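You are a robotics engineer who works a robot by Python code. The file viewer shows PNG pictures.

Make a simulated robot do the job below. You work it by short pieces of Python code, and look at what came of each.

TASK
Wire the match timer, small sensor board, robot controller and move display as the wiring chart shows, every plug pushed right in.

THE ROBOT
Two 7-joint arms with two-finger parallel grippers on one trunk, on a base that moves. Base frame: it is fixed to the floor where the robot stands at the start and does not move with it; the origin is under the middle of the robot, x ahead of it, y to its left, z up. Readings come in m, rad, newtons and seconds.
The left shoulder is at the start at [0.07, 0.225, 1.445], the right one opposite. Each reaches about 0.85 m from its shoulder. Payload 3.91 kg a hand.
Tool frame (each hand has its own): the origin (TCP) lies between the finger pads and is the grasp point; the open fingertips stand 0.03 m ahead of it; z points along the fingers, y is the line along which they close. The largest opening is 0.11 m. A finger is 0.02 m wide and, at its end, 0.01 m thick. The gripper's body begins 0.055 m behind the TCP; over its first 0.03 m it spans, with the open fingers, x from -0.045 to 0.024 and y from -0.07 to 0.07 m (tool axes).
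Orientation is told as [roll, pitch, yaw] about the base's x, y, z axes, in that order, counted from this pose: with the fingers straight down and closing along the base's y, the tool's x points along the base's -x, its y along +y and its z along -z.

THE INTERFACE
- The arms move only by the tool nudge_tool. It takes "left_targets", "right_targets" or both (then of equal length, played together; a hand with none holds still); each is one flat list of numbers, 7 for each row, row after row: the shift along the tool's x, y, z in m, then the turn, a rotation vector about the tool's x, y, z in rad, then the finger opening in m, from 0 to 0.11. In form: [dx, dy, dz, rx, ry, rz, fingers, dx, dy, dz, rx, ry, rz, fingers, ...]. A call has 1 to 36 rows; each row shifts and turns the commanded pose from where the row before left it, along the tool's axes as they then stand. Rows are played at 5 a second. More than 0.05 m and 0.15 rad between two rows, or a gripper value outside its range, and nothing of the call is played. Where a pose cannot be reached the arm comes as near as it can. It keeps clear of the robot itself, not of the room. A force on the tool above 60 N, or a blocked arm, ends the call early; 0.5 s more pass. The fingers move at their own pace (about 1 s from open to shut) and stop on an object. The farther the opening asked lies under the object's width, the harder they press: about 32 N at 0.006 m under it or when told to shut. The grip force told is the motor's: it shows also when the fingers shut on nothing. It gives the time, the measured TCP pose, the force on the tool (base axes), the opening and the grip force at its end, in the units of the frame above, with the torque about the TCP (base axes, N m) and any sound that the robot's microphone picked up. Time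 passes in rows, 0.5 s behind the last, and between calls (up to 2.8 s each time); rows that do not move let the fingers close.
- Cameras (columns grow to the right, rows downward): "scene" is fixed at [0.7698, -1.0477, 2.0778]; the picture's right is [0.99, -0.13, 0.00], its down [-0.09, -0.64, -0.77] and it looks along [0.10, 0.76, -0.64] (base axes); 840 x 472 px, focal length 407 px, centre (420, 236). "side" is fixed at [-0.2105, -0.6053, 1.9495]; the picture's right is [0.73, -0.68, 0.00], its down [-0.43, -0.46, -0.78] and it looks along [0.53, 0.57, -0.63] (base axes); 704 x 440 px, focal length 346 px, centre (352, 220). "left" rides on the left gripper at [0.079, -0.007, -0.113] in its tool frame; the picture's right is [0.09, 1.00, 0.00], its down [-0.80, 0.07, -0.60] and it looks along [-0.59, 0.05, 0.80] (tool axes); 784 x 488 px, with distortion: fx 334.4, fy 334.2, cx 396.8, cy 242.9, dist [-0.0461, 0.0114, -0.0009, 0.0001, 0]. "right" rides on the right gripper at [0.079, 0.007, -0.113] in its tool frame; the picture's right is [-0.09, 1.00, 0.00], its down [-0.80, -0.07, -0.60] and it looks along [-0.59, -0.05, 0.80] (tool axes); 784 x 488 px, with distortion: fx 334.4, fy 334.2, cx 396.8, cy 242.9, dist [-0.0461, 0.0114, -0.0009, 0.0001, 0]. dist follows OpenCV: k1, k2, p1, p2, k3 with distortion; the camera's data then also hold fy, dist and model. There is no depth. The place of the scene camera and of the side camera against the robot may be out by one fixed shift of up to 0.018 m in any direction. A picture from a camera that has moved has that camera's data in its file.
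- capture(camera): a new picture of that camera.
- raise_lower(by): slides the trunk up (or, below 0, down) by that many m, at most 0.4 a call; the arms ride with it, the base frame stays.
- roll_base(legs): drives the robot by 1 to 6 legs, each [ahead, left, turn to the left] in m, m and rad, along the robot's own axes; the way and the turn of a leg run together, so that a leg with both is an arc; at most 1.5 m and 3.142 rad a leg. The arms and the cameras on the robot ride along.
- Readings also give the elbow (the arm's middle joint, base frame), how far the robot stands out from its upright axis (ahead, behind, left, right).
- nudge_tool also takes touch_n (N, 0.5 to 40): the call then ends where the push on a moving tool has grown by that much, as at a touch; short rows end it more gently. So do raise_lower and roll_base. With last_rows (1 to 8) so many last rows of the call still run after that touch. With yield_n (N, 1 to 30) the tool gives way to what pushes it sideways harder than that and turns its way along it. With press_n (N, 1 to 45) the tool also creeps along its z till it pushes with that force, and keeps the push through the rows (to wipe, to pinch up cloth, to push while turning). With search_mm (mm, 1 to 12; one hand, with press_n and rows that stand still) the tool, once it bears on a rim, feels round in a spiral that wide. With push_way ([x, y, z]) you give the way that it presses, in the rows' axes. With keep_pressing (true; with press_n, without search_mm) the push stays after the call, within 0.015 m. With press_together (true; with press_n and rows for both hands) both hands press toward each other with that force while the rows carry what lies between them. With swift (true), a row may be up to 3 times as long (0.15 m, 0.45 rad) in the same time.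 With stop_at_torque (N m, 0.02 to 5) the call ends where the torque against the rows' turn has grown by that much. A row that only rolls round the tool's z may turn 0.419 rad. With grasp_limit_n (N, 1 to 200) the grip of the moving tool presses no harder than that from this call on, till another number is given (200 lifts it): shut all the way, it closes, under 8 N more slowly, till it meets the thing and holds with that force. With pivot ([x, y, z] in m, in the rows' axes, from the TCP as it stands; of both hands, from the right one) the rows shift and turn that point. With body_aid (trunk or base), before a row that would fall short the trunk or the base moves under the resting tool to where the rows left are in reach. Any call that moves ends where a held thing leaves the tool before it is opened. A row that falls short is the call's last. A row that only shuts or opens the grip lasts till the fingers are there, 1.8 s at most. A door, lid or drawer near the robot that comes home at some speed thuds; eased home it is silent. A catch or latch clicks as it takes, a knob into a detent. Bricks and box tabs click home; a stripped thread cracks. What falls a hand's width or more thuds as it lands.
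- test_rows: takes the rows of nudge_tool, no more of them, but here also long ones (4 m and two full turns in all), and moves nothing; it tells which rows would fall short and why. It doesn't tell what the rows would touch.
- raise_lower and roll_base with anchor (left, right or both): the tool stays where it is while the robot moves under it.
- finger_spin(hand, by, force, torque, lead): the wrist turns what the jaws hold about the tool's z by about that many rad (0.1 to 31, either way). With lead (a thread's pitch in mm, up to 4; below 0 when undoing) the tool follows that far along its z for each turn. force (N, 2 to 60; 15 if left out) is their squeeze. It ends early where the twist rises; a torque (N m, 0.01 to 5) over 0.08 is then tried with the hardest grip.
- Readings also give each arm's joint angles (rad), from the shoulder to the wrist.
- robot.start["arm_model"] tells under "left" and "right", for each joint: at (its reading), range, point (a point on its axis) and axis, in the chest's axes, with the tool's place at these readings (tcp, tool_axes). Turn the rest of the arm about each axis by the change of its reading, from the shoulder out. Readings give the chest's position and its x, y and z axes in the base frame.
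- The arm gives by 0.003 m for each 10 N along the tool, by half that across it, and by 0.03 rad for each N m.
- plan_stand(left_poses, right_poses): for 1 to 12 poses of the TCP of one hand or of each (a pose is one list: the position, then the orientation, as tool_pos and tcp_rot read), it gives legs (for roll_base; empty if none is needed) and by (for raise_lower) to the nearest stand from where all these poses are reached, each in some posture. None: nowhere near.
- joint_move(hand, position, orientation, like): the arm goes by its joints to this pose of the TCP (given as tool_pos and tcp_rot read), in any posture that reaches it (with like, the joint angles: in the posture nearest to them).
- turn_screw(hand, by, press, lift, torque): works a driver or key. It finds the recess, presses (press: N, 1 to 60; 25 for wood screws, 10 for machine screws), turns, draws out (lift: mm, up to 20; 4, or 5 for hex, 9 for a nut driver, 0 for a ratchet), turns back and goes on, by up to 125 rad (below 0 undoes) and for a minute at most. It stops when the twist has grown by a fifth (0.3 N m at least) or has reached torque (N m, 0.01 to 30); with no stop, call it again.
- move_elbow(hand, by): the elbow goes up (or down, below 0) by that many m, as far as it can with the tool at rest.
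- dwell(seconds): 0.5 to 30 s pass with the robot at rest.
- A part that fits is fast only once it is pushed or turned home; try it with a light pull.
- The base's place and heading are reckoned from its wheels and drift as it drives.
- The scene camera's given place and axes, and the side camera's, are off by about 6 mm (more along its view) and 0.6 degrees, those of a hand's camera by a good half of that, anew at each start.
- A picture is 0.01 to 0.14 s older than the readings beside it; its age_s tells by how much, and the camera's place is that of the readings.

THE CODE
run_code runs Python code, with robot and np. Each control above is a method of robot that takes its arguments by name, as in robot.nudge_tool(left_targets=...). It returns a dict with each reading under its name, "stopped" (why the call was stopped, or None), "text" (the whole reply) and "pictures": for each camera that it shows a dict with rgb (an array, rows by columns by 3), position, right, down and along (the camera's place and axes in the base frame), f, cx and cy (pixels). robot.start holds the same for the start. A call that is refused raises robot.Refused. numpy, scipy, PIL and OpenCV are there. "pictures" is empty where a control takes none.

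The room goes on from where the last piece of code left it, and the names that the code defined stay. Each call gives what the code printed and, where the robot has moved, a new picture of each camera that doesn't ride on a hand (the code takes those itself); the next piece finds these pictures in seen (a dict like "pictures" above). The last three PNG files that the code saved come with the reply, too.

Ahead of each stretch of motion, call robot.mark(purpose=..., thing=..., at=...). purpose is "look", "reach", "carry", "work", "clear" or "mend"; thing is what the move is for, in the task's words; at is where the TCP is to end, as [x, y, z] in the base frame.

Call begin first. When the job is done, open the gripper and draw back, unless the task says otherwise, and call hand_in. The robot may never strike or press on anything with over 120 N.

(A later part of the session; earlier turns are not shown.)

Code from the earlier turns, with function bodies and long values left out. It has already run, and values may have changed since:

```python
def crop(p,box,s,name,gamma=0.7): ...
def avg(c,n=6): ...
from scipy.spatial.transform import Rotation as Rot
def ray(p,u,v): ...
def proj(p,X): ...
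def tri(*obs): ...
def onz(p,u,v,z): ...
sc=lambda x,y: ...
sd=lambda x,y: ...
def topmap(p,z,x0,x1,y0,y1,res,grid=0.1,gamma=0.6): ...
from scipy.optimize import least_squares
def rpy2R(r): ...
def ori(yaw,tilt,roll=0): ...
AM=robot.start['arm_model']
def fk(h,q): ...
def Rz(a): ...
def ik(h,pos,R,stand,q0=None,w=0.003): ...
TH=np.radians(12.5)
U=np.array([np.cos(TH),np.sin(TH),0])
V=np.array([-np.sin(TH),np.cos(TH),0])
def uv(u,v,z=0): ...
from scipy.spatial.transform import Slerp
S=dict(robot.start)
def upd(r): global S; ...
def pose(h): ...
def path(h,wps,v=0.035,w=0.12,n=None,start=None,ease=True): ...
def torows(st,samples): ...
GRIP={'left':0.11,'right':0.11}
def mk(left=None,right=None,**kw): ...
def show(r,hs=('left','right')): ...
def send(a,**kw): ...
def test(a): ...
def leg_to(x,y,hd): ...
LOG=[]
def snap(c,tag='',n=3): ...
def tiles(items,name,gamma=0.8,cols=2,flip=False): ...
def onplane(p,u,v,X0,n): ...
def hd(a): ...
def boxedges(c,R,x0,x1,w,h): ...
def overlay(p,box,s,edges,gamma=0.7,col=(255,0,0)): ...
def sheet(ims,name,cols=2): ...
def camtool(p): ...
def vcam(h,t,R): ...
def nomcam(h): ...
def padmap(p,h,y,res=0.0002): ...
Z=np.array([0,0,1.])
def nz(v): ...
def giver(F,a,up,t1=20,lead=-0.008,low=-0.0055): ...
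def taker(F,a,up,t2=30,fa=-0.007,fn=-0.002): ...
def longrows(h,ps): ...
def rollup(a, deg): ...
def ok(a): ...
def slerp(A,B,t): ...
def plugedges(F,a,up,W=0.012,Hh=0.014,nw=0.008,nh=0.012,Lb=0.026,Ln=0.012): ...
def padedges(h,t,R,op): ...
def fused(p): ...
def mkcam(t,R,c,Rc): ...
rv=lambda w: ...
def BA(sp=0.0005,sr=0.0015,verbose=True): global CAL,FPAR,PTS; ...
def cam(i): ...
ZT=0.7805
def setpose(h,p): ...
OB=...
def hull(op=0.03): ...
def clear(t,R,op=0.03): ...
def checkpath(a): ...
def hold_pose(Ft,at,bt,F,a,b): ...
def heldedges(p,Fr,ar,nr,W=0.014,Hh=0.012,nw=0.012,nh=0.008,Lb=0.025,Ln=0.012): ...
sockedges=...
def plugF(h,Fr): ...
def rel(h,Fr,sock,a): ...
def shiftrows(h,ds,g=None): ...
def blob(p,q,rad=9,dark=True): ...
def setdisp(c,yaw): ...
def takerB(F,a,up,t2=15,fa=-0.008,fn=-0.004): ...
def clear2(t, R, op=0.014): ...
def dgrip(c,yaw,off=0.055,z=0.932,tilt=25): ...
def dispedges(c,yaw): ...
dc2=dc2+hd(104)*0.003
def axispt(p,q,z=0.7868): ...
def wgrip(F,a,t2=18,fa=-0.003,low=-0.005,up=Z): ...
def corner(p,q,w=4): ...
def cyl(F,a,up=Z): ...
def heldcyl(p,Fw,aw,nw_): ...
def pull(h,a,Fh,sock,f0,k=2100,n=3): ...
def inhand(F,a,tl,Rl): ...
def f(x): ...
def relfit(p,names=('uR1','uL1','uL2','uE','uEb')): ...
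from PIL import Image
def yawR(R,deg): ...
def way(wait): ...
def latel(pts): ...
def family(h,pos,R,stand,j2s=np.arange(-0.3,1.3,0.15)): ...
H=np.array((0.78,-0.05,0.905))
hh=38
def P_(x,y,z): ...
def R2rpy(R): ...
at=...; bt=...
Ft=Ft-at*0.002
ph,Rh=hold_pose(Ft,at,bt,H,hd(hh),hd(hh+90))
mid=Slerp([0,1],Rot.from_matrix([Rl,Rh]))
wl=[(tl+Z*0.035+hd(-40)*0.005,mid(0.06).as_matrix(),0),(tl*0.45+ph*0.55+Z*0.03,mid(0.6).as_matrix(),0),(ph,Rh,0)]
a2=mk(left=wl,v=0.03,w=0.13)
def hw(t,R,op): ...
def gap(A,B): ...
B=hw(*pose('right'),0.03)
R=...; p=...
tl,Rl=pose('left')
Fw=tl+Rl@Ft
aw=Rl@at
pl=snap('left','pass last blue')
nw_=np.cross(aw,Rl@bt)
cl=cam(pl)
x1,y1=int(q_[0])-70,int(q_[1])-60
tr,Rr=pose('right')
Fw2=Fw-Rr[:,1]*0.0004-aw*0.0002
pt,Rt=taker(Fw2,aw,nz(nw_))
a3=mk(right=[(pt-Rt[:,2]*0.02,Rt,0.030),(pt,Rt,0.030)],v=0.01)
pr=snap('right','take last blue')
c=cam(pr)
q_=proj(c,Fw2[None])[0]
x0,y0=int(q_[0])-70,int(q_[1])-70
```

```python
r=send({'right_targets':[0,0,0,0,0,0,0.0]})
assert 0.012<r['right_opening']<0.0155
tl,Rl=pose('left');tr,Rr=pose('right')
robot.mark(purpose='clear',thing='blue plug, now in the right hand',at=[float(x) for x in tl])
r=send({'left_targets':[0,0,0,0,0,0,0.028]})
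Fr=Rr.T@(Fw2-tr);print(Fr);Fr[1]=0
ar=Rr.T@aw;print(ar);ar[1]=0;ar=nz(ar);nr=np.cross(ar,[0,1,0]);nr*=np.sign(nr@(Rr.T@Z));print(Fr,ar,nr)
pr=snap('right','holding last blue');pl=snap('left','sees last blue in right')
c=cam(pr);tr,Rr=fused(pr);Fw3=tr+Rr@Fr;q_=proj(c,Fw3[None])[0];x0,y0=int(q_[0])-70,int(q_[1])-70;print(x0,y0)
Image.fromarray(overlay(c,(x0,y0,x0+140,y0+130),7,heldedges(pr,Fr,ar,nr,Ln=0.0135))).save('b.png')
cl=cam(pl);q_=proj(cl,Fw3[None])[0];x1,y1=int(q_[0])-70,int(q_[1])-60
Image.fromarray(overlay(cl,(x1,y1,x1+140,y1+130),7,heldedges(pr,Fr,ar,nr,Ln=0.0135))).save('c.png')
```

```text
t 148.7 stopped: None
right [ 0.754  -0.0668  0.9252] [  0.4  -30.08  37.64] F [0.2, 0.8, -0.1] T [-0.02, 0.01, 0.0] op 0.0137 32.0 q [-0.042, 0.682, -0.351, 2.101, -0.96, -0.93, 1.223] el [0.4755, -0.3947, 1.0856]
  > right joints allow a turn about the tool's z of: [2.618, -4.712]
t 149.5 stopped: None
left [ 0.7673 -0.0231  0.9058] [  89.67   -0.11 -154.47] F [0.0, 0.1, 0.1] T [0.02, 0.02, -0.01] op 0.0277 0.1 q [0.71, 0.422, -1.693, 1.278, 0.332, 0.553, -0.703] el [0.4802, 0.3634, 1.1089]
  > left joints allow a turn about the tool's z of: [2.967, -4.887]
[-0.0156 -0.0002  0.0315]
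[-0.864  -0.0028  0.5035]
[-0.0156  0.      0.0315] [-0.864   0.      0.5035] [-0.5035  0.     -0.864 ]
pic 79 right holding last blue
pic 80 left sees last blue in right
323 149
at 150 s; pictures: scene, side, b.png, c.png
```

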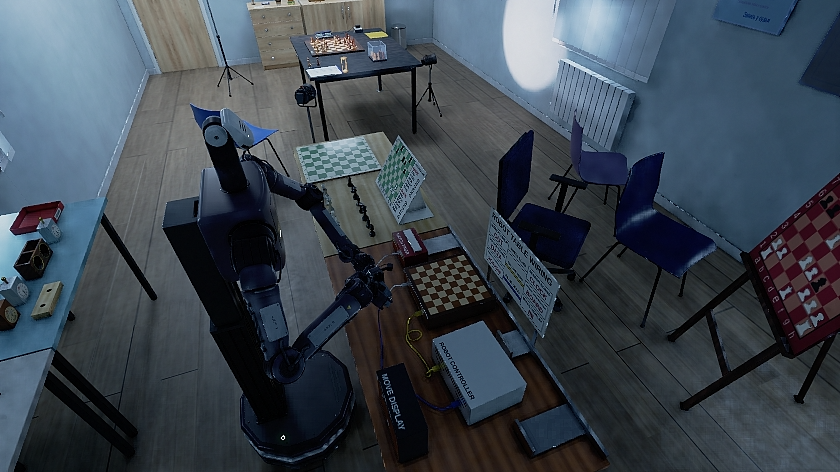

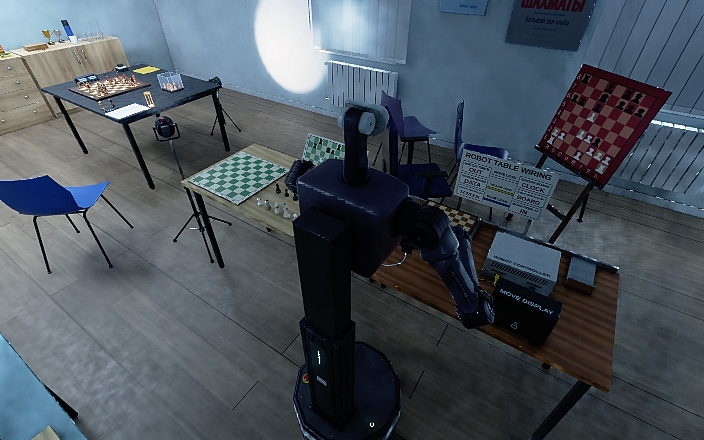

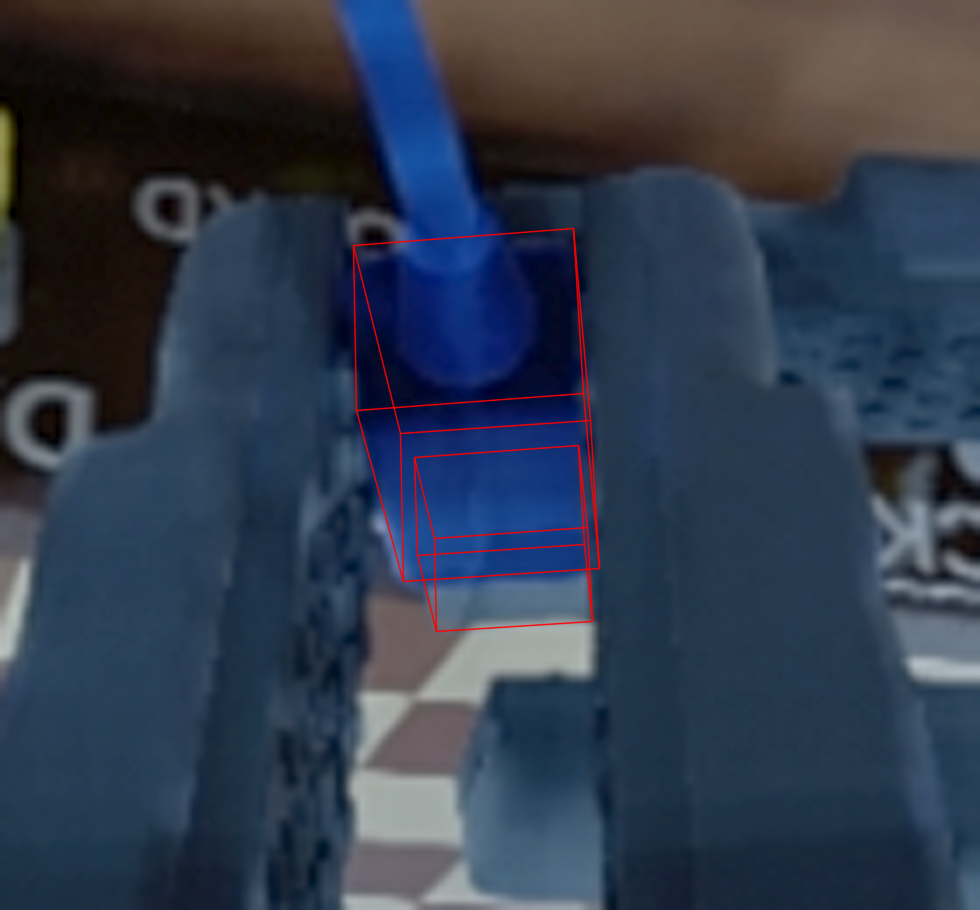

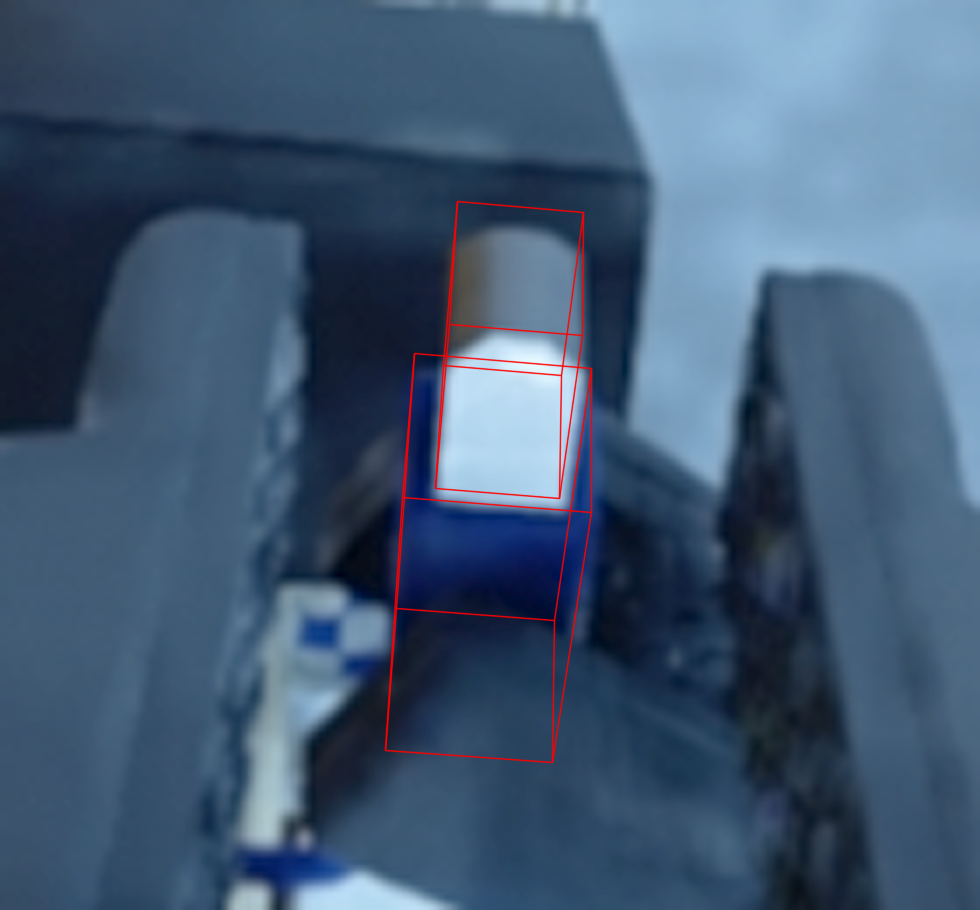

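```python
sc=avg('scene',2)
for nm,px,z in (('blue table corner',(107,199),0.75),('blue table edge',(52,349),0.75),('grey table edge',(20,440),0.75),('table front',(383,465),ZT)):
    P=onz(sc,*px,z);print(nm,np.round([P@U,P@V],2))
b0=np.array(S['robot x, y, heading']);print(b0,b0[:2]@U[:2],b0[:2]@V[:2])
aD=hd(14);lD=hd(104);IN0=np.array([0.744,-0.4678,0.816]);topD=np.r_[dc2[:2],ZT+0.16]
def plan(u,v):
    b1=uv(u,v);dth=TH-b0[2] if abs(TH)<1 else np.radians(TH)-b0[2]
    Rd=Rz(-dth)
    back=lambda p,R:(Rd@(p-b1)+np.r_[b0[:2],0],Rd@R)   # pose at the new stand -> same arm pose at this stand
    return back
def press_pose(yaw,tilt,off):
    R=ori(yaw,tilt);tip=topD+lD*off;low=max((0.03*R[:,2]+s*0.01*R[:,0] for s in(1,-1)),key=lambda d:-d[2])
    return tip-low,R
st=(S['chest position'][0],S['chest position'][1],0.2252,S['chest position'][2])
for (u,v) in ((0.13,-0.50),(0.14,-0.54)):
  back=plan(u,v)
  for yaw,tilt in ((-45,25),(-30,25)):
    pp,Rp=press_pose(yaw,tilt,0.035)
    ps,Rs=hold_pose(Fr,ar,nr,IN0,aD,Z)
    print(u,v,yaw,tilt,'gap',round(gap(hw(pp,Rp,0.04),hw(ps,Rs,0.014)),3))
    for q,e in family('left',*back(pp,Rp),st,[0.0,0.3,0.6]): print('  L',np.round(q,2),np.round(e,2))
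  for q,e in family('right',*back(ps,Rs),st,[0.0,0.3,0.6]): print('  R',np.round(q,2),np.round(e,2))
print(TH)
```

```text
blue table corner [-0.49  1.21]
blue table edge [-0.48  0.15]
grey table edge [-0.47 -0.21]
table front [ 0.59 -0.69]
[ 0.3082 -0.0142  0.228 ] 0.2978209868764424 -0.08057009231682635
0.13 -0.5 -45 25 gap 0.04
  L [ 0.71 -0.   -0.62  1.25 -1.33 -0.99  0.99] [ 0.28  0.21 -0.21]
0.13 -0.5 -30 25 gap 0.033
  L [ 0.68 -0.   -0.66  1.32 -1.25 -1.11  1.21] [ 0.27  0.21 -0.22]
  R [-0.19  0.   -0.37  1.74  0.44 -1.01 -0.12] [ 0.03 -0.22 -0.3 ]
  R [-0.08  0.3  -0.56  1.75  0.18 -1.08  0.44] [ 0.06 -0.3  -0.29]
  R [ 0.22  0.6  -0.89  1.75 -0.24 -1.07  1.2 ] [ 0.13 -0.38 -0.25]
0.14 -0.54 -45 25 gap 0.04
  L [ 0.95  0.3  -1.06  1.43 -1.25 -0.57  1.3 ] [ 0.31  0.3  -0.16]
0.14 -0.54 -30 25 gap 0.033
  L [ 0.54 -0.   -0.47  1.44 -1.36 -1.21  1.15] [ 0.24  0.22 -0.25]
  L [ 0.97  0.3  -1.13  1.48 -1.22 -0.68  1.61] [ 0.31  0.3  -0.16]
  R [-0.16 -0.   -0.52  1.71  0.59 -1.   -0.13] [ 0.04 -0.22 -0.3 ]
  R [-0.01  0.3  -0.74  1.73  0.33 -1.11  0.45] [ 0.08 -0.3  -0.29]
  R [ 0.46  0.6  -1.19  1.73 -0.36 -1.1   1.55] [ 0.19 -0.38 -0.23]
0.2181661564992912
at 150 s; pictures: none, as the robot has not moved
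```

```python
rgL=np.array(AM['left']['range'])
def press_pose(lh,tilt,spin,off,fw=0.0):
    R=ori(lh,tilt)@rv(np.array([0,0,np.radians(spin)]));tip=topD+lD*off+aD*fw
    low=max((0.03*R[:,2]+s*0.01*R[:,0]+s2*0.01*R[:,1] for s in(1,-1) for s2 in (1,-1)),key=lambda d:-d[2])
    return tip-np.r_[0.03*R[:2,2],low[2]],R
ps,Rs=hold_pose(Fr,ar,nr,IN0,aD,Z);Bs=hw(ps,Rs,0.014)
res=[]
for (u,v) in ((0.13,-0.52),(0.13,-0.58)):
  back=plan(u,v)
  for lh in(-40,-20,0,20):
    for tilt in(15,25,35):
      for spin in (0,40):
        pp,Rp=press_pose(lh,tilt,spin,0.02,0.005)
        g=gap(hw(pp,Rp,0.012),Bs)
        if g<0.025: continue
        q,e,pts=ik('left',*back(pp,Rp),st,[0.6,0.1,-0.6,1.4,-0.7,-1.1,0.8])
        res.append((v,lh,tilt,spin,round(g,3),round(e,4),np.round(q,2)))
for x in res: print(x)
```

```text
(-0.52, -40, 15, 0, np.float64(0.04), np.float64(0.0001), array([ 0.51, -0.33, -0.19,  1.23, -1.02, -1.61,  0.42]))
(-0.52, -40, 15, 40, np.float64(0.038), np.float64(0.0002), array([ 0.64, -0.29, -0.21,  1.09, -1.42, -1.53,  0.14]))
(-0.52, -40, 25, 0, np.float64(0.033), np.float64(0.0001), array([ 0.61, -0.05, -0.48,  1.31, -1.33, -1.15,  0.95]))
(-0.52, -40, 25, 40, np.float64(0.029), np.float64(0.0), array([ 0.75,  0.08, -0.72,  1.31, -1.32, -0.92,  0.46]))
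(-0.52, -40, 35, 0, np.float64(0.027), np.float64(0.0), array([ 0.5 ,  0.09, -0.54,  1.49, -1.08, -0.97,  0.81]))
(-0.52, -20, 15, 0, np.float64(0.046), np.float64(0.0), array([ 0.48, -0.27, -0.35,  1.31, -0.8 , -1.61,  0.66]))
(-0.52, -20, 15, 40, np.float64(0.036), np.float64(0.0001), array([ 0.59, -0.27, -0.31,  1.19, -1.24, -1.57,  0.39]))
(-0.52, -20, 25, 0, np.float64(0.032), np.float64(0.0), array([ 0.43, -0.12, -0.47,  1.46, -0.85, -1.41,  0.81]))
(-0.52, -20, 25, 40, np.float64(0.026), np.float64(0.0), array([ 0.64, -0.  , -0.65,  1.37, -1.24, -1.21,  0.66]))
(-0.52, 0, 15, 40, np.float64(0.029), np.float64(0.0001), array([ 0.54, -0.24, -0.43,  1.26, -0.93, -1.62,  0.5 ]))
(-0.52, 20, 15, 40, np.float64(0.034), np.float64(0.0), array([ 0.56, -0.23, -0.53,  1.26, -0.71, -1.68,  0.71]))
(-0.58, -40, 15, 0, np.float64(0.04), np.float64(0.0001), array([ 0.41, -0.34, -0.03,  1.39, -0.99, -1.71,  0.21]))
(-0.58, -40, 15, 40, np.float64(0.038), np.float64(0.0003), array([ 0.44, -0.35,  0.  ,  1.36, -1.11, -1.72, -0.4 ]))
(-0.58, -40, 25, 0, np.float64(0.033), np.float64(0.0002), array([ 0.42, -0.23, -0.03,  1.42, -1.42, -1.45,  0.62]))
(-0.58, -40, 25, 40, np.float64(0.029), np.float64(0.0003), array([ 0.42, -0.25, -0.02,  1.42, -1.42, -1.47, -0.1 ]))
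(-0.58, -40, 35, 0, np.float64(0.027), np.float64(0.0), array([ 0.48,  0.22, -0.48,  1.57, -1.2 , -0.88,  0.88]))
(-0.58, -20, 15, 0, np.float64(0.046), np.float64(0.0001), array([ 0.38, -0.25, -0.2 ,  1.46, -0.83, -1.67,  0.52]))
(-0.58, -20, 15, 40, np.float64(0.036), np.float64(0.0001), array([ 0.44, -0.28, -0.12,  1.38, -1.16, -1.69,  0.1 ]))
(-0.58, -20, 25, 0, np.float64(0.032), np.float64(0.0001), array([ 0.33, -0.11, -0.28,  1.58, -0.97, -1.45,  0.72]))
(-0.58, -20, 25, 40, np.float64(0.026), np.float64(0.0001), array([ 0.64,  0.16, -0.63,  1.48, -1.38, -1.09,  0.78]))
(-0.58, 0, 15, 40, np.float64(0.029), np.float64(0.0001), array([ 0.43, -0.21, -0.28,  1.42, -0.96, -1.69,  0.36]))
(-0.58, 20, 15, 40, np.float64(0.034), np.float64(0.0), array([ 0.45, -0.17, -0.41,  1.42, -0.75, -1.72,  0.61]))
at 150 s; pictures: none, as the robot has not moved
```

```python
back=plan(0.13,-0.50)
for lh in(-40,-55):
    for tilt in(35,42):
      for spin in (-90,-45,0,45,90):
        pp,Rp=press_pose(lh,tilt,spin,0.02,0.005)
        g=gap(hw(pp,Rp,0.012),Bs)
        W,rad=hw(pp,Rp,0.012);body=hull(0.012)[:,2]<-0.04
        q,e,pts=ik('left',*back(pp,Rp),st,[0.6,0.1,-0.6,1.4,-0.7,-1.0,0.8-np.radians(spin)])
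        print(lh,tilt,spin,round(g,3),round(e,4),np.round(q,2),'body over top',round((W[body,2]-rad[body]).min()-topD[2],3),'turn',round(np.degrees(Rot.from_matrix(pose('left')[1].T@Rp).magnitude())))
```

```text
-40 35 -90 0.015 0.0 [ 0.53  0.06 -0.59  1.46 -1.04 -0.97  2.38] body over top 0.035 turn 169
-40 35 -45 0.028 0.0 [ 0.53  0.06 -0.59  1.46 -1.05 -0.98  1.6 ] body over top 0.04 turn 152
-40 35 0 0.027 0.0 [ 0.53  0.06 -0.59  1.46 -1.04 -0.97  0.81] body over top 0.05 turn 114
-40 35 45 0.021 0.0 [ 0.53  0.06 -0.59  1.46 -1.05 -0.98  0.03] body over top 0.04 turn 80
-40 35 90 0.028 0.0 [ 0.53  0.06 -0.59  1.46 -1.04 -0.97 -0.76] body over top 0.035 turn 59
-40 42 -90 0.009 0.0 [ 0.47  0.16 -0.64  1.55 -0.86 -0.84  2.3 ] body over top 0.023 turn 170
-40 42 -45 0.028 0.0 [ 0.47  0.15 -0.64  1.55 -0.87 -0.85  1.52] body over top 0.028 turn 150
-40 42 0 0.023 0.0 [ 0.47  0.16 -0.64  1.55 -0.86 -0.84  0.73] body over top 0.032 turn 110
-40 42 45 0.017 0.0 [ 0.47  0.15 -0.64  1.55 -0.87 -0.85 -0.05] body over top 0.028 turn 75
-40 42 90 0.022 0.0 [ 0.47  0.16 -0.64  1.55 -0.86 -0.84 -0.85] body over top 0.023 turn 53
-55 35 -90 0.035 0.0 [ 0.64  0.08 -0.6   1.32 -1.21 -0.78  2.28] body over top 0.035 turn 176
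-55 35 -45 0.058 0.0 [ 0.65  0.08 -0.59  1.32 -1.22 -0.78  1.5 ] body over top 0.04 turn 145
-55 35 0 0.04 0.0 [ 0.64  0.08 -0.6   1.32 -1.21 -0.78  0.71] body over top 0.05 turn 106
-55 35 45 0.037 0.0 [ 0.65  0.08 -0.59  1.32 -1.22 -0.78 -0.07] body over top 0.04 turn 73
-55 35 90 0.053 0.0 [ 0.64  0.08 -0.6   1.32 -1.21 -0.78 -0.86] body over top 0.035 turn 55
-55 42 -90 0.035 0.0 [ 0.57  0.14 -0.59  1.4  -1.1  -0.66  2.19] body over top 0.023 turn 176
-55 42 -45 0.056 0.0 [ 0.57  0.14 -0.59  1.4  -1.11 -0.66  1.42] body over top 0.028 turn 143
-55 42 0 0.035 0.0 [ 0.57  0.14 -0.59  1.4  -1.1  -0.66  0.62] body over top 0.032 turn 103
-55 42 45 0.034 0.0 [ 0.57  0.14 -0.59  1.4  -1.11 -0.66 -0.15] body over top 0.028 turn 68
-55 42 90 0.048 0.0 [ 0.57  0.14 -0.59  1.4  -1.1  -0.66 -0.95] body over top 0.023 turn 49
at 150 s; pictures: none, as the robot has not moved
```

```python
pp,Rp=press_pose(-52,36,90,0.02,0.003)
pcl,Rcl=back(pp+Z*0.04-hd(-52)*0.015,Rp)
pcr,Rcr=back(*hold_pose(Fr,ar,nr,IN0-aD*0.06+Z*0.04,aD,Z))
tl,Rl=pose('left');tr,Rr=pose('right');print(pcl,pcr,tl,tr)
midL=Slerp([0,1],Rot.from_matrix([Rl,Rcl]))
GRIP['left']=0.028;GRIP['right']=0.0
a4=mk(left=[(tl-Rl[:,2]*0.035,Rl,0.028)],v=0.015)
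t1=tl-Rl[:,2]*0.035
wl=[(t1,Rl,0.028),(t1*0.55+pcl*0.45+hd(100)*0.015+Z*0.005,midL(0.45).as_matrix(),0.015),(pcl,Rcl,0.0)]
sl=path('left',wl,v=0.018,w=0.1);N=len(sl);sr=[(tr,Rr,0.0)]*4+path('right',[(pcr,Rcr,0.0)],n=N-4)
a4={'left_targets':torows(pose('left'),sl),'right_targets':torows(pose('right'),sr)}
checkpath(a4)
print([round(gap(hw(p,R,max(g,.012)),hw(q,Q,0.014)),3) for (p,R,g),(q,Q,_) in zip(sl,sr)])
print([np.round(R.T@(q+Q@Fr-p)*1000).tolist() for (p,R,g),(q,Q,_) in list(zip(sl,sr))[:7]])
# ride clearances
b1=uv(0.13,-0.50);bm=uv(0.13,-0.33);B0=np.r_[b0[:2],0]
m={}
for s in np.linspace(0,1,41):
    b=B0+(bm-B0)*s*2 if s<=0.5 else bm+(b1-bm)*(s*2-1);Rd=Rz((TH-b0[2])*min(1,s*2))
    for h,(p,R) in (('L',(pcl,Rcl)),('R',(pcr,Rcr))):
        for k,d in clear(Rd@(p-B0)+b,Rd@R,0.014).items(): m[h+k]=min(m.get(h+k,9),round(float(d),3))
print(m)
# the poses at the new stand, tried from this one
print(robot.test_rows(left_targets=torows(pose('left'),[(t1,Rl,0.02),(pcl,Rcl,0),(*back(pp,Rp),0),(*back(pp,Rp),0)]),right_targets=torows(pose('right'),[(tr,Rr,0),(pcr,Rcr,0),(*back(ps-aD*0.025,Rs),0),(*back(ps+aD*0.005,Rs),0)]))['text'][:400])
```

```text
[0.8382 0.0399 1.0106] [ 0.7306 -0.0395  0.8754] [ 0.7673 -0.0231  0.9058] [ 0.7539 -0.067   0.9252]
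left {'table': (0.051, 1), 'timer': (0.083, 3), 'board': (0.064, 1), 'ctrl': (0.229, 1), 'disp': (0.294, 1)}
right {'table': (0.064, 14), 'timer': (0.235, 14), 'board': (0.129, 5), 'ctrl': (0.181, 4), 'disp': (0.192, 1)}
14 rows: every row is in reach
[np.float64(0.013), np.float64(0.014), np.float64(0.022), np.float64(0.029), np.float64(0.036), np.float64(0.047), np.float64(0.048), np.float64(0.048), np.float64(0.053), np.float64(0.056), np.float64(0.063), np.float64(0.07), np.float64(0.075), np.float64(0.079)]
[[-1.0, 0.0, 36.0], [-1.0, 0.0, 51.0], [-3.0, 1.0, 63.0], [-11.0, 1.0, 70.0], [-24.0, -6.0, 74.0], [-37.0, -19.0, 78.0], [-49.0, -33.0, 82.0]]
{'Ltable': 0.196, 'Ltimer': 0.179, 'Lboard': 0.133, 'Lctrl': 0.167, 'Ldisp': 0.036, 'Rtable': 0.064, 'Rtimer': 0.235, 'Rboard': 0.137, 'Rctrl': 0.194, 'Rdisp': 0.055}
every row is in reach
at 150 s; pictures: scene, side
```

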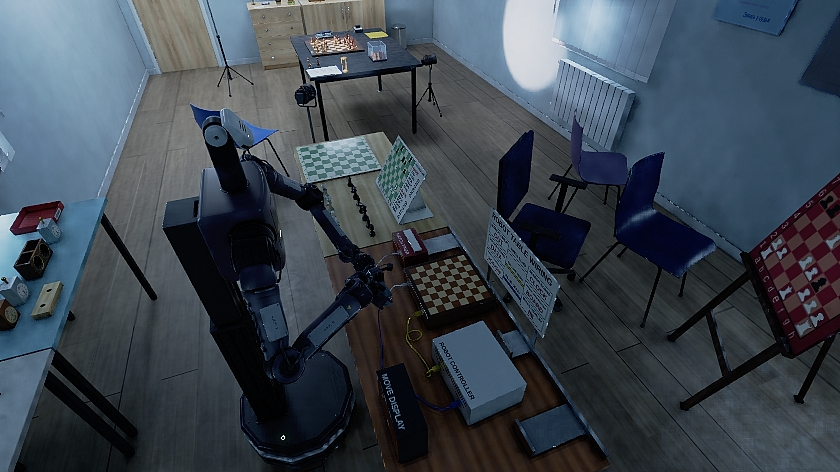

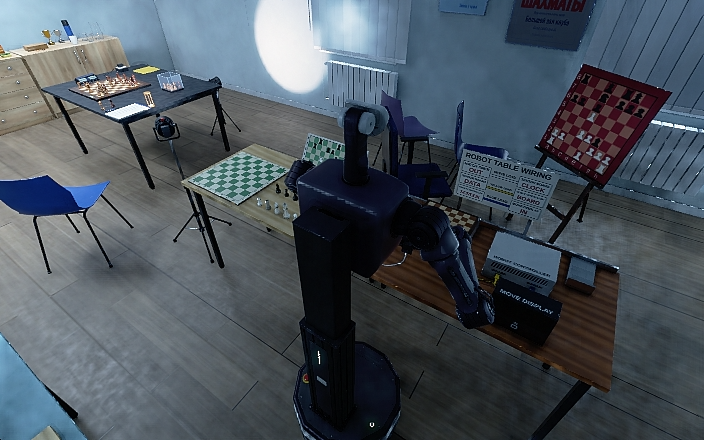

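```python
robot.mark(purpose='carry',thing='blue plug to the move display IN socket',at=[float(x) for x in pcr])
r=send(a4)
assert r['stopped'] is None and 0.012<r['right_opening']<0.0155
l1=leg_to(bm[0],bm[1],TH);l2=[0.0,-0.17,0.0];print(l1,l2)
robot.mark(purpose='carry',thing='blue plug to the move display IN socket',at=[float(x) for x in hold_pose(Fr,ar,nr,IN0-aD*0.06+Z*0.04,aD,Z)[0]])
r=upd(robot.roll_base(legs=[l1,l2]));show(r,['left','right']);print(S['robot x, y, heading'],b1)
pr=snap('right','before IN');pl=snap('left','over display')
c=cam(pr)
Image.fromarray(overlay(c,(0,0,784,488),2,dispedges(dc2,14)+sockedges(IN0,aD),0.5)).save('a.png')
Image.fromarray(overlay(cam(pl),(0,0,784,488),2,dispedges(dc2,14)+sockedges(IN0,aD),0.5)).save('b.png')
```

```text
t 152.8 stopped: None
left [0.8393 0.0401 1.0106] [  36.21   -0.23 -141.35] F [0.5, 0.1, -0.8] T [0.04, 0.01, 0.0] op 0.0001 25.1 q [1.386, 0.443, -1.642, 1.609, -0.782, -0.162, -0.072] el [0.5685, 0.392, 1.2699]
right [ 0.7317 -0.0397  0.8753] [  0.23 -30.14  14.27] F [0.5, -0.1, 0.0] T [-0.02, 0.0, -0.01] op 0.0137 31.7 q [0.058, 0.716, -0.864, 2.042, -0.117, -1.194, 1.145] el [0.4943, -0.3905, 1.0871]
  > left joints allow a turn about the tool's z of: [3.491, -3.84]
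  > right joints allow a turn about the tool's z of: [2.793, -6.109]
[-0.16904606179246212, -0.24860273493697624, -0.009833843500708817] [0.0, -0.17, 0.0]
t 156.5 stopped: None
left [ 0.7689 -0.4003  1.0106] [  36.27   -0.17 -140.89] F [0.2, -0.8, 0.1] T [0.05, -0.02, 0.0] op 0.0001 25.1 q [1.384, 0.442, -1.642, 1.607, -0.78, -0.162, -0.073] el [0.4956, -0.0521, 1.2684]
right [ 0.6594 -0.4804  0.8748] [  0.23 -30.08  14.5 ] F [-0.1, -0.4, -0.9] T [0.02, 0.0, 0.01] op 0.0137 32.4 q [0.058, 0.716, -0.862, 2.042, -0.119, -1.192, 1.145] el [0.4236, -0.8318, 1.085]
[0.2345, -0.4566, 0.228] [ 0.2351 -0.46    0.    ]
pic 81 right before IN
pic 82 left over display
at 156 s; pictures: scene, side, a.png, b.png
```

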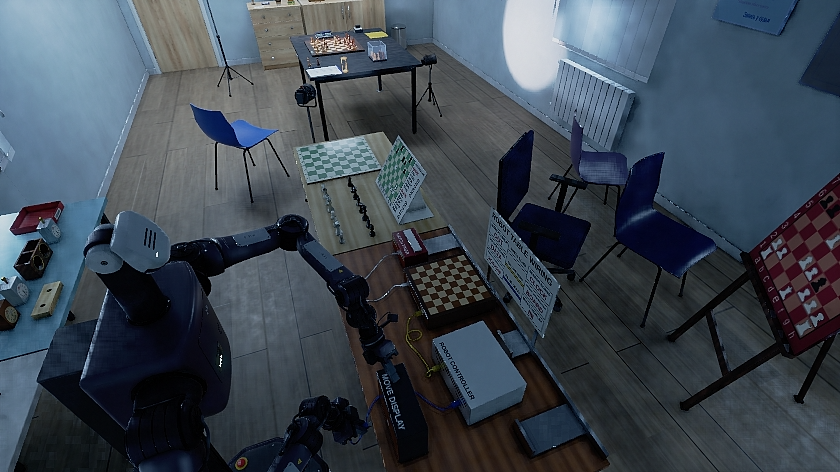

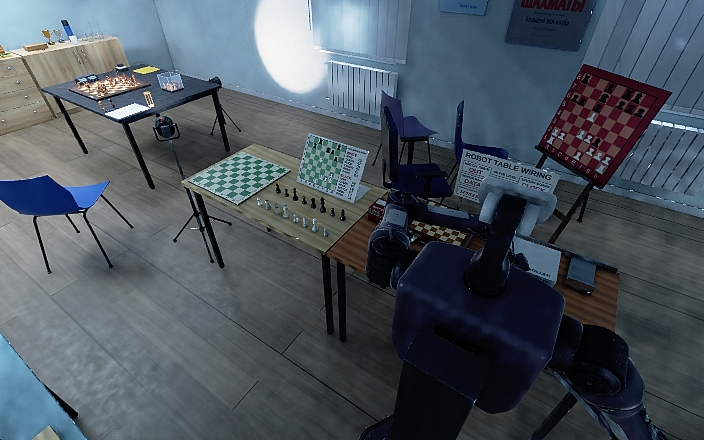

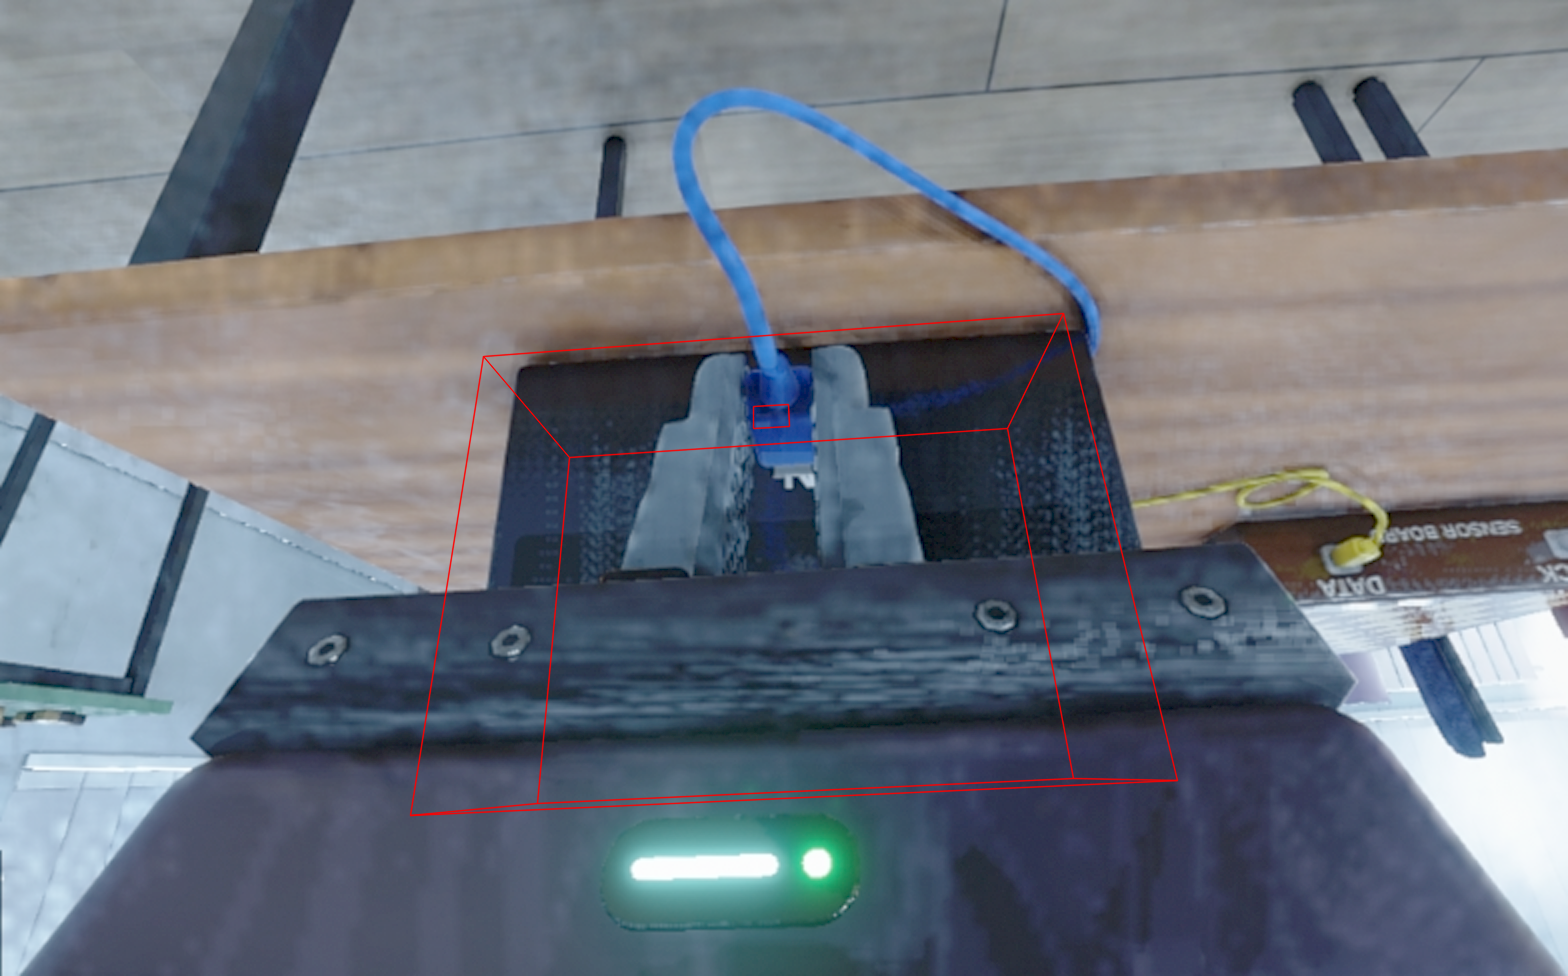

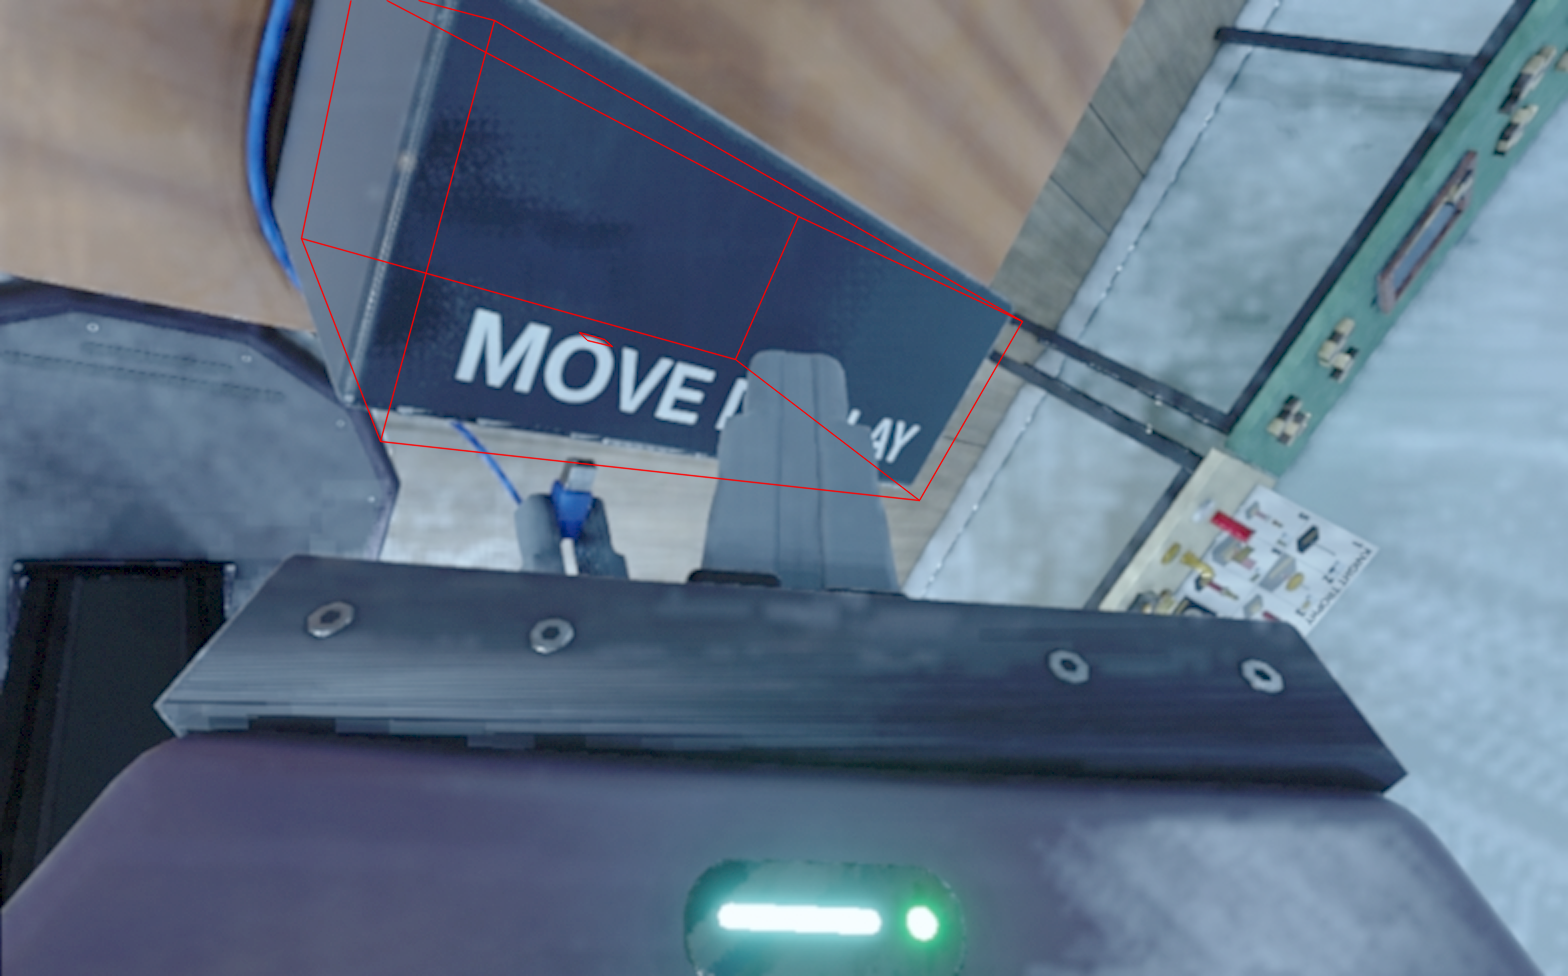

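```python
cR=cam(81);cL=cam(82)
crop(LOG[81],(240,150,580,300),4,'a.png',0.45)
crop(LOG[82],(110,0,540,270),3,'b.png',0.6)
obs=[(cR,(519,368),(-1,-1,0)),(cR,(1086,331),(-1,1,0)),(cL,(345,404),(-1,1,1)),(cL,(913,486),(-1,-1,1)),(cL,(1013,306),(1,-1,1)),(cL,(272,205),(-1,1,0))]
def cor(x,s): return np.array([x[0],x[1],x[6]])+hd(x[2])*s[0]*x[3]/2+hd(x[2]+90)*s[1]*x[4]/2+Z*s[2]*x[5]
for w in (3000,200):
    def f(x): return np.r_[np.concatenate([proj(c,cor(x,s)[None])[0]-(np.array(px)/2-0.5) for c,px,s in obs]),w*(x[3:7]-[0.09,0.22,0.16,ZT])]
    s=least_squares(f,[dc2[0],dc2[1],14,0.09,0.22,0.16,ZT],x_scale=[.01,.01,1,.01,.01,.01,.01]);print(np.round(s.x,4),np.round(s.fun,1))
for px in ((519,368),(1086,331)): print(onz(cR,px[0]/2-.5,px[1]/2-.5,ZT))
```

```text
[ 0.7922 -0.4461 13.3217  0.0895  0.2196  0.1599  0.7809] [-1.8 -2.4 -2.2 -2.4 -2.9 -1.4  0.2  1.1  3.5 -1.6  1.   1.  -1.4 -1.2 -0.3  1.3]
[ 0.7909 -0.4454 13.5548  0.0862  0.2176  0.1586  0.7828] [ 0.7  0.1 -2.  -0.3 -2.1 -0.9  0.   0.3  1.3  0.6  1.6  1.7 -0.8 -0.5 -0.3  0.5]
[ 0.778  -0.5627  0.7805]
[ 0.7265 -0.3456  0.7805]
at 156 s; pictures: a.png, b.png
```

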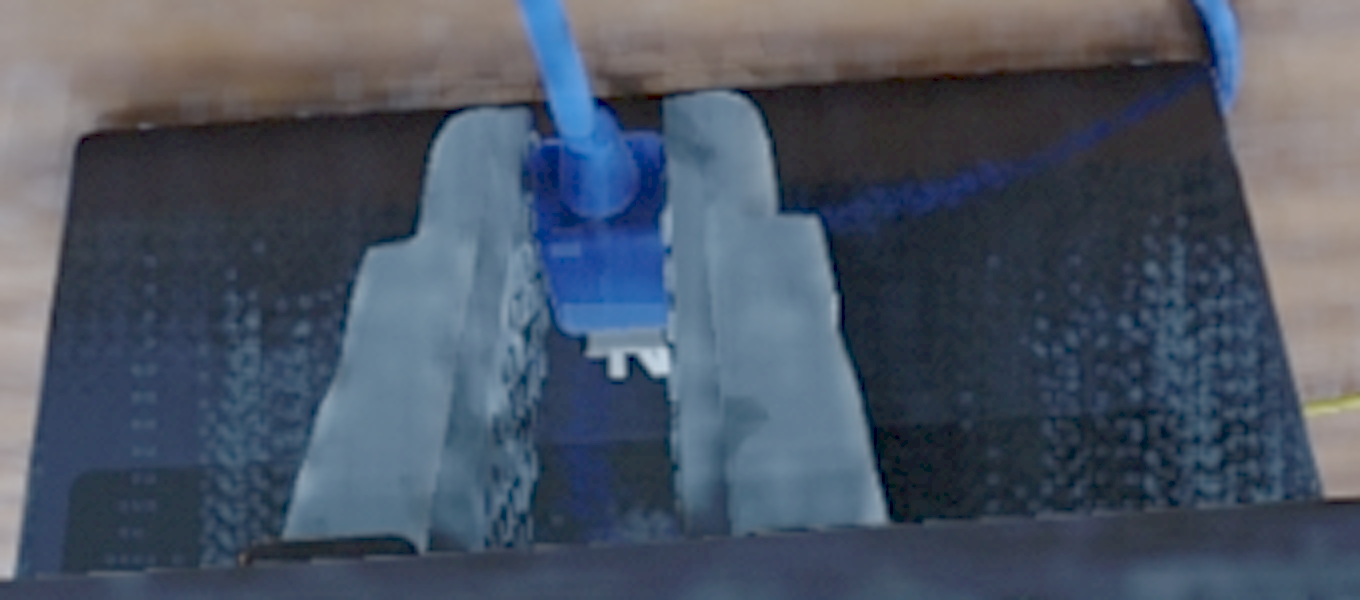

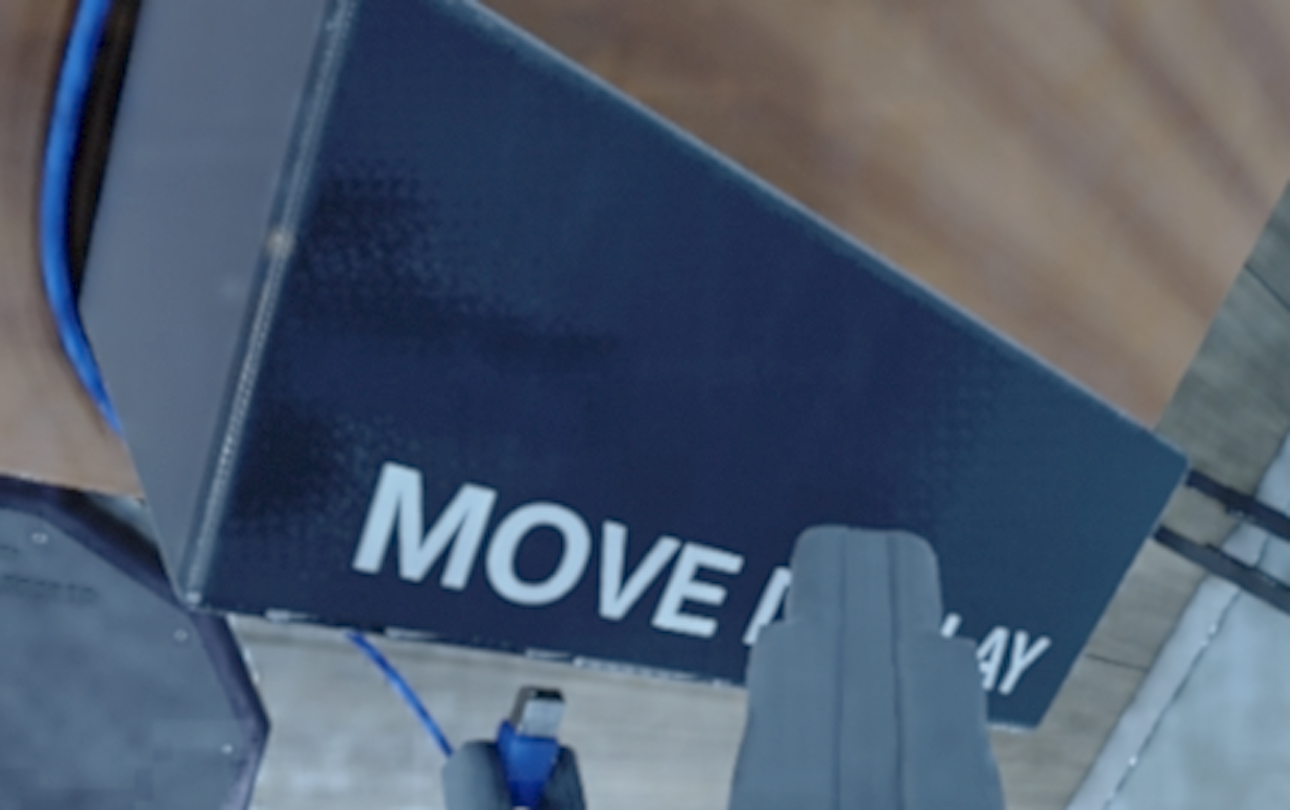

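```python
dc3=np.array([0.7918,-0.4459,0]);yD=13.4;aD=hd(yD);lD=hd(yD+90);topD=dc3+Z*(ZT+0.16)
IN0=dc3-aD*0.044+Z*0.816
OB['disp']=(dc3-aD*0.045,yD,0.09,0.11,0.16)
lab=onplane(cR,240+640/4-.5,150+362/4-.5,IN0,aD);print('label rel',(lab-IN0)@lD,lab[2])
tl,Rl=pose('left')
pp,Rp=press_pose(-52,36,90,0.018,0.003)
pr_,Rr_=hold_pose(Fr,ar,nr,IN0-aD*0.035,aD,Z)
a5=mk(left=[(pp+Z*0.006,Rp,0.0)],right=[(pr_,Rr_,0.0)],v=0.012);checkpath(a5)
print(gap(hw(pp,Rp,0.012),hw(*hold_pose(Fr,ar,nr,IN0,aD,Z),0.014)))
robot.mark(purpose='carry',thing='blue plug to the move display IN socket',at=[float(x) for x in pr_])
r=send(a5,touch_n=4)
pr=snap('right','IN at 35');pl=snap('left','at display top')
c=cam(pr);q_=proj(c,IN0[None])[0];x0,y0=int(q_[0])-60,int(q_[1])-70;print(x0,y0)
Image.fromarray(overlay(c,(x0,y0,x0+120,y0+110),8,sockedges(IN0,aD)+heldedges(pr,Fr,ar,nr,Ln=0.0135)[12:],0.6)).save('a.png')
crop(pr,(x0,y0,x0+120,y0+110),8,'b.png',0.6)
Image.fromarray(overlay(cam(pl),(0,0,784,488),1,dispedges(dc3,yD),0.5)).save('c.png')
```

```text
label rel -0.0012965015709203958 0.8384359537600075
left {'table': (0.162, 7), 'timer': (0.532, 4), 'board': (0.289, 7), 'ctrl': (0.172, 7), 'disp': (0.002, 7)}
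right {'table': (0.024, 7), 'timer': (0.633, 7), 'board': (0.372, 7), 'ctrl': (0.26, 7), 'disp': (0.04, 7)}
7 rows: every row is in reach
0.04357056893054946
t 159.0 stopped: None
left [ 0.7791 -0.413   0.9759] [  35.81    0.   -141.98] F [0.4, -0.5, -0.4] T [0.0, -0.01, 0.01] op 0.0001 24.9 q [1.335, 0.36, -1.676, 1.487, -0.728, -0.155, -0.14] el [0.5061, -0.0723, 1.2544]
right [ 0.6865 -0.4692  0.8349] [ -0.06 -30.37  13.75] F [0.4, 0.3, 0.5] T [0.02, 0.0, 0.02] op 0.0137 32.1 q [0.136, 0.646, -0.93, 1.855, -0.054, -1.108, 1.114] el [0.4392, -0.8108, 1.0779]
  > left joints allow a turn about the tool's z of: [3.491, -4.014]
  > right joints allow a turn about the tool's z of: [2.618, -5.934]
pic 83 right IN at 35
pic 84 left at display top
335 176
at 159 s; pictures: scene, side, a.png, b.png, c.png
```

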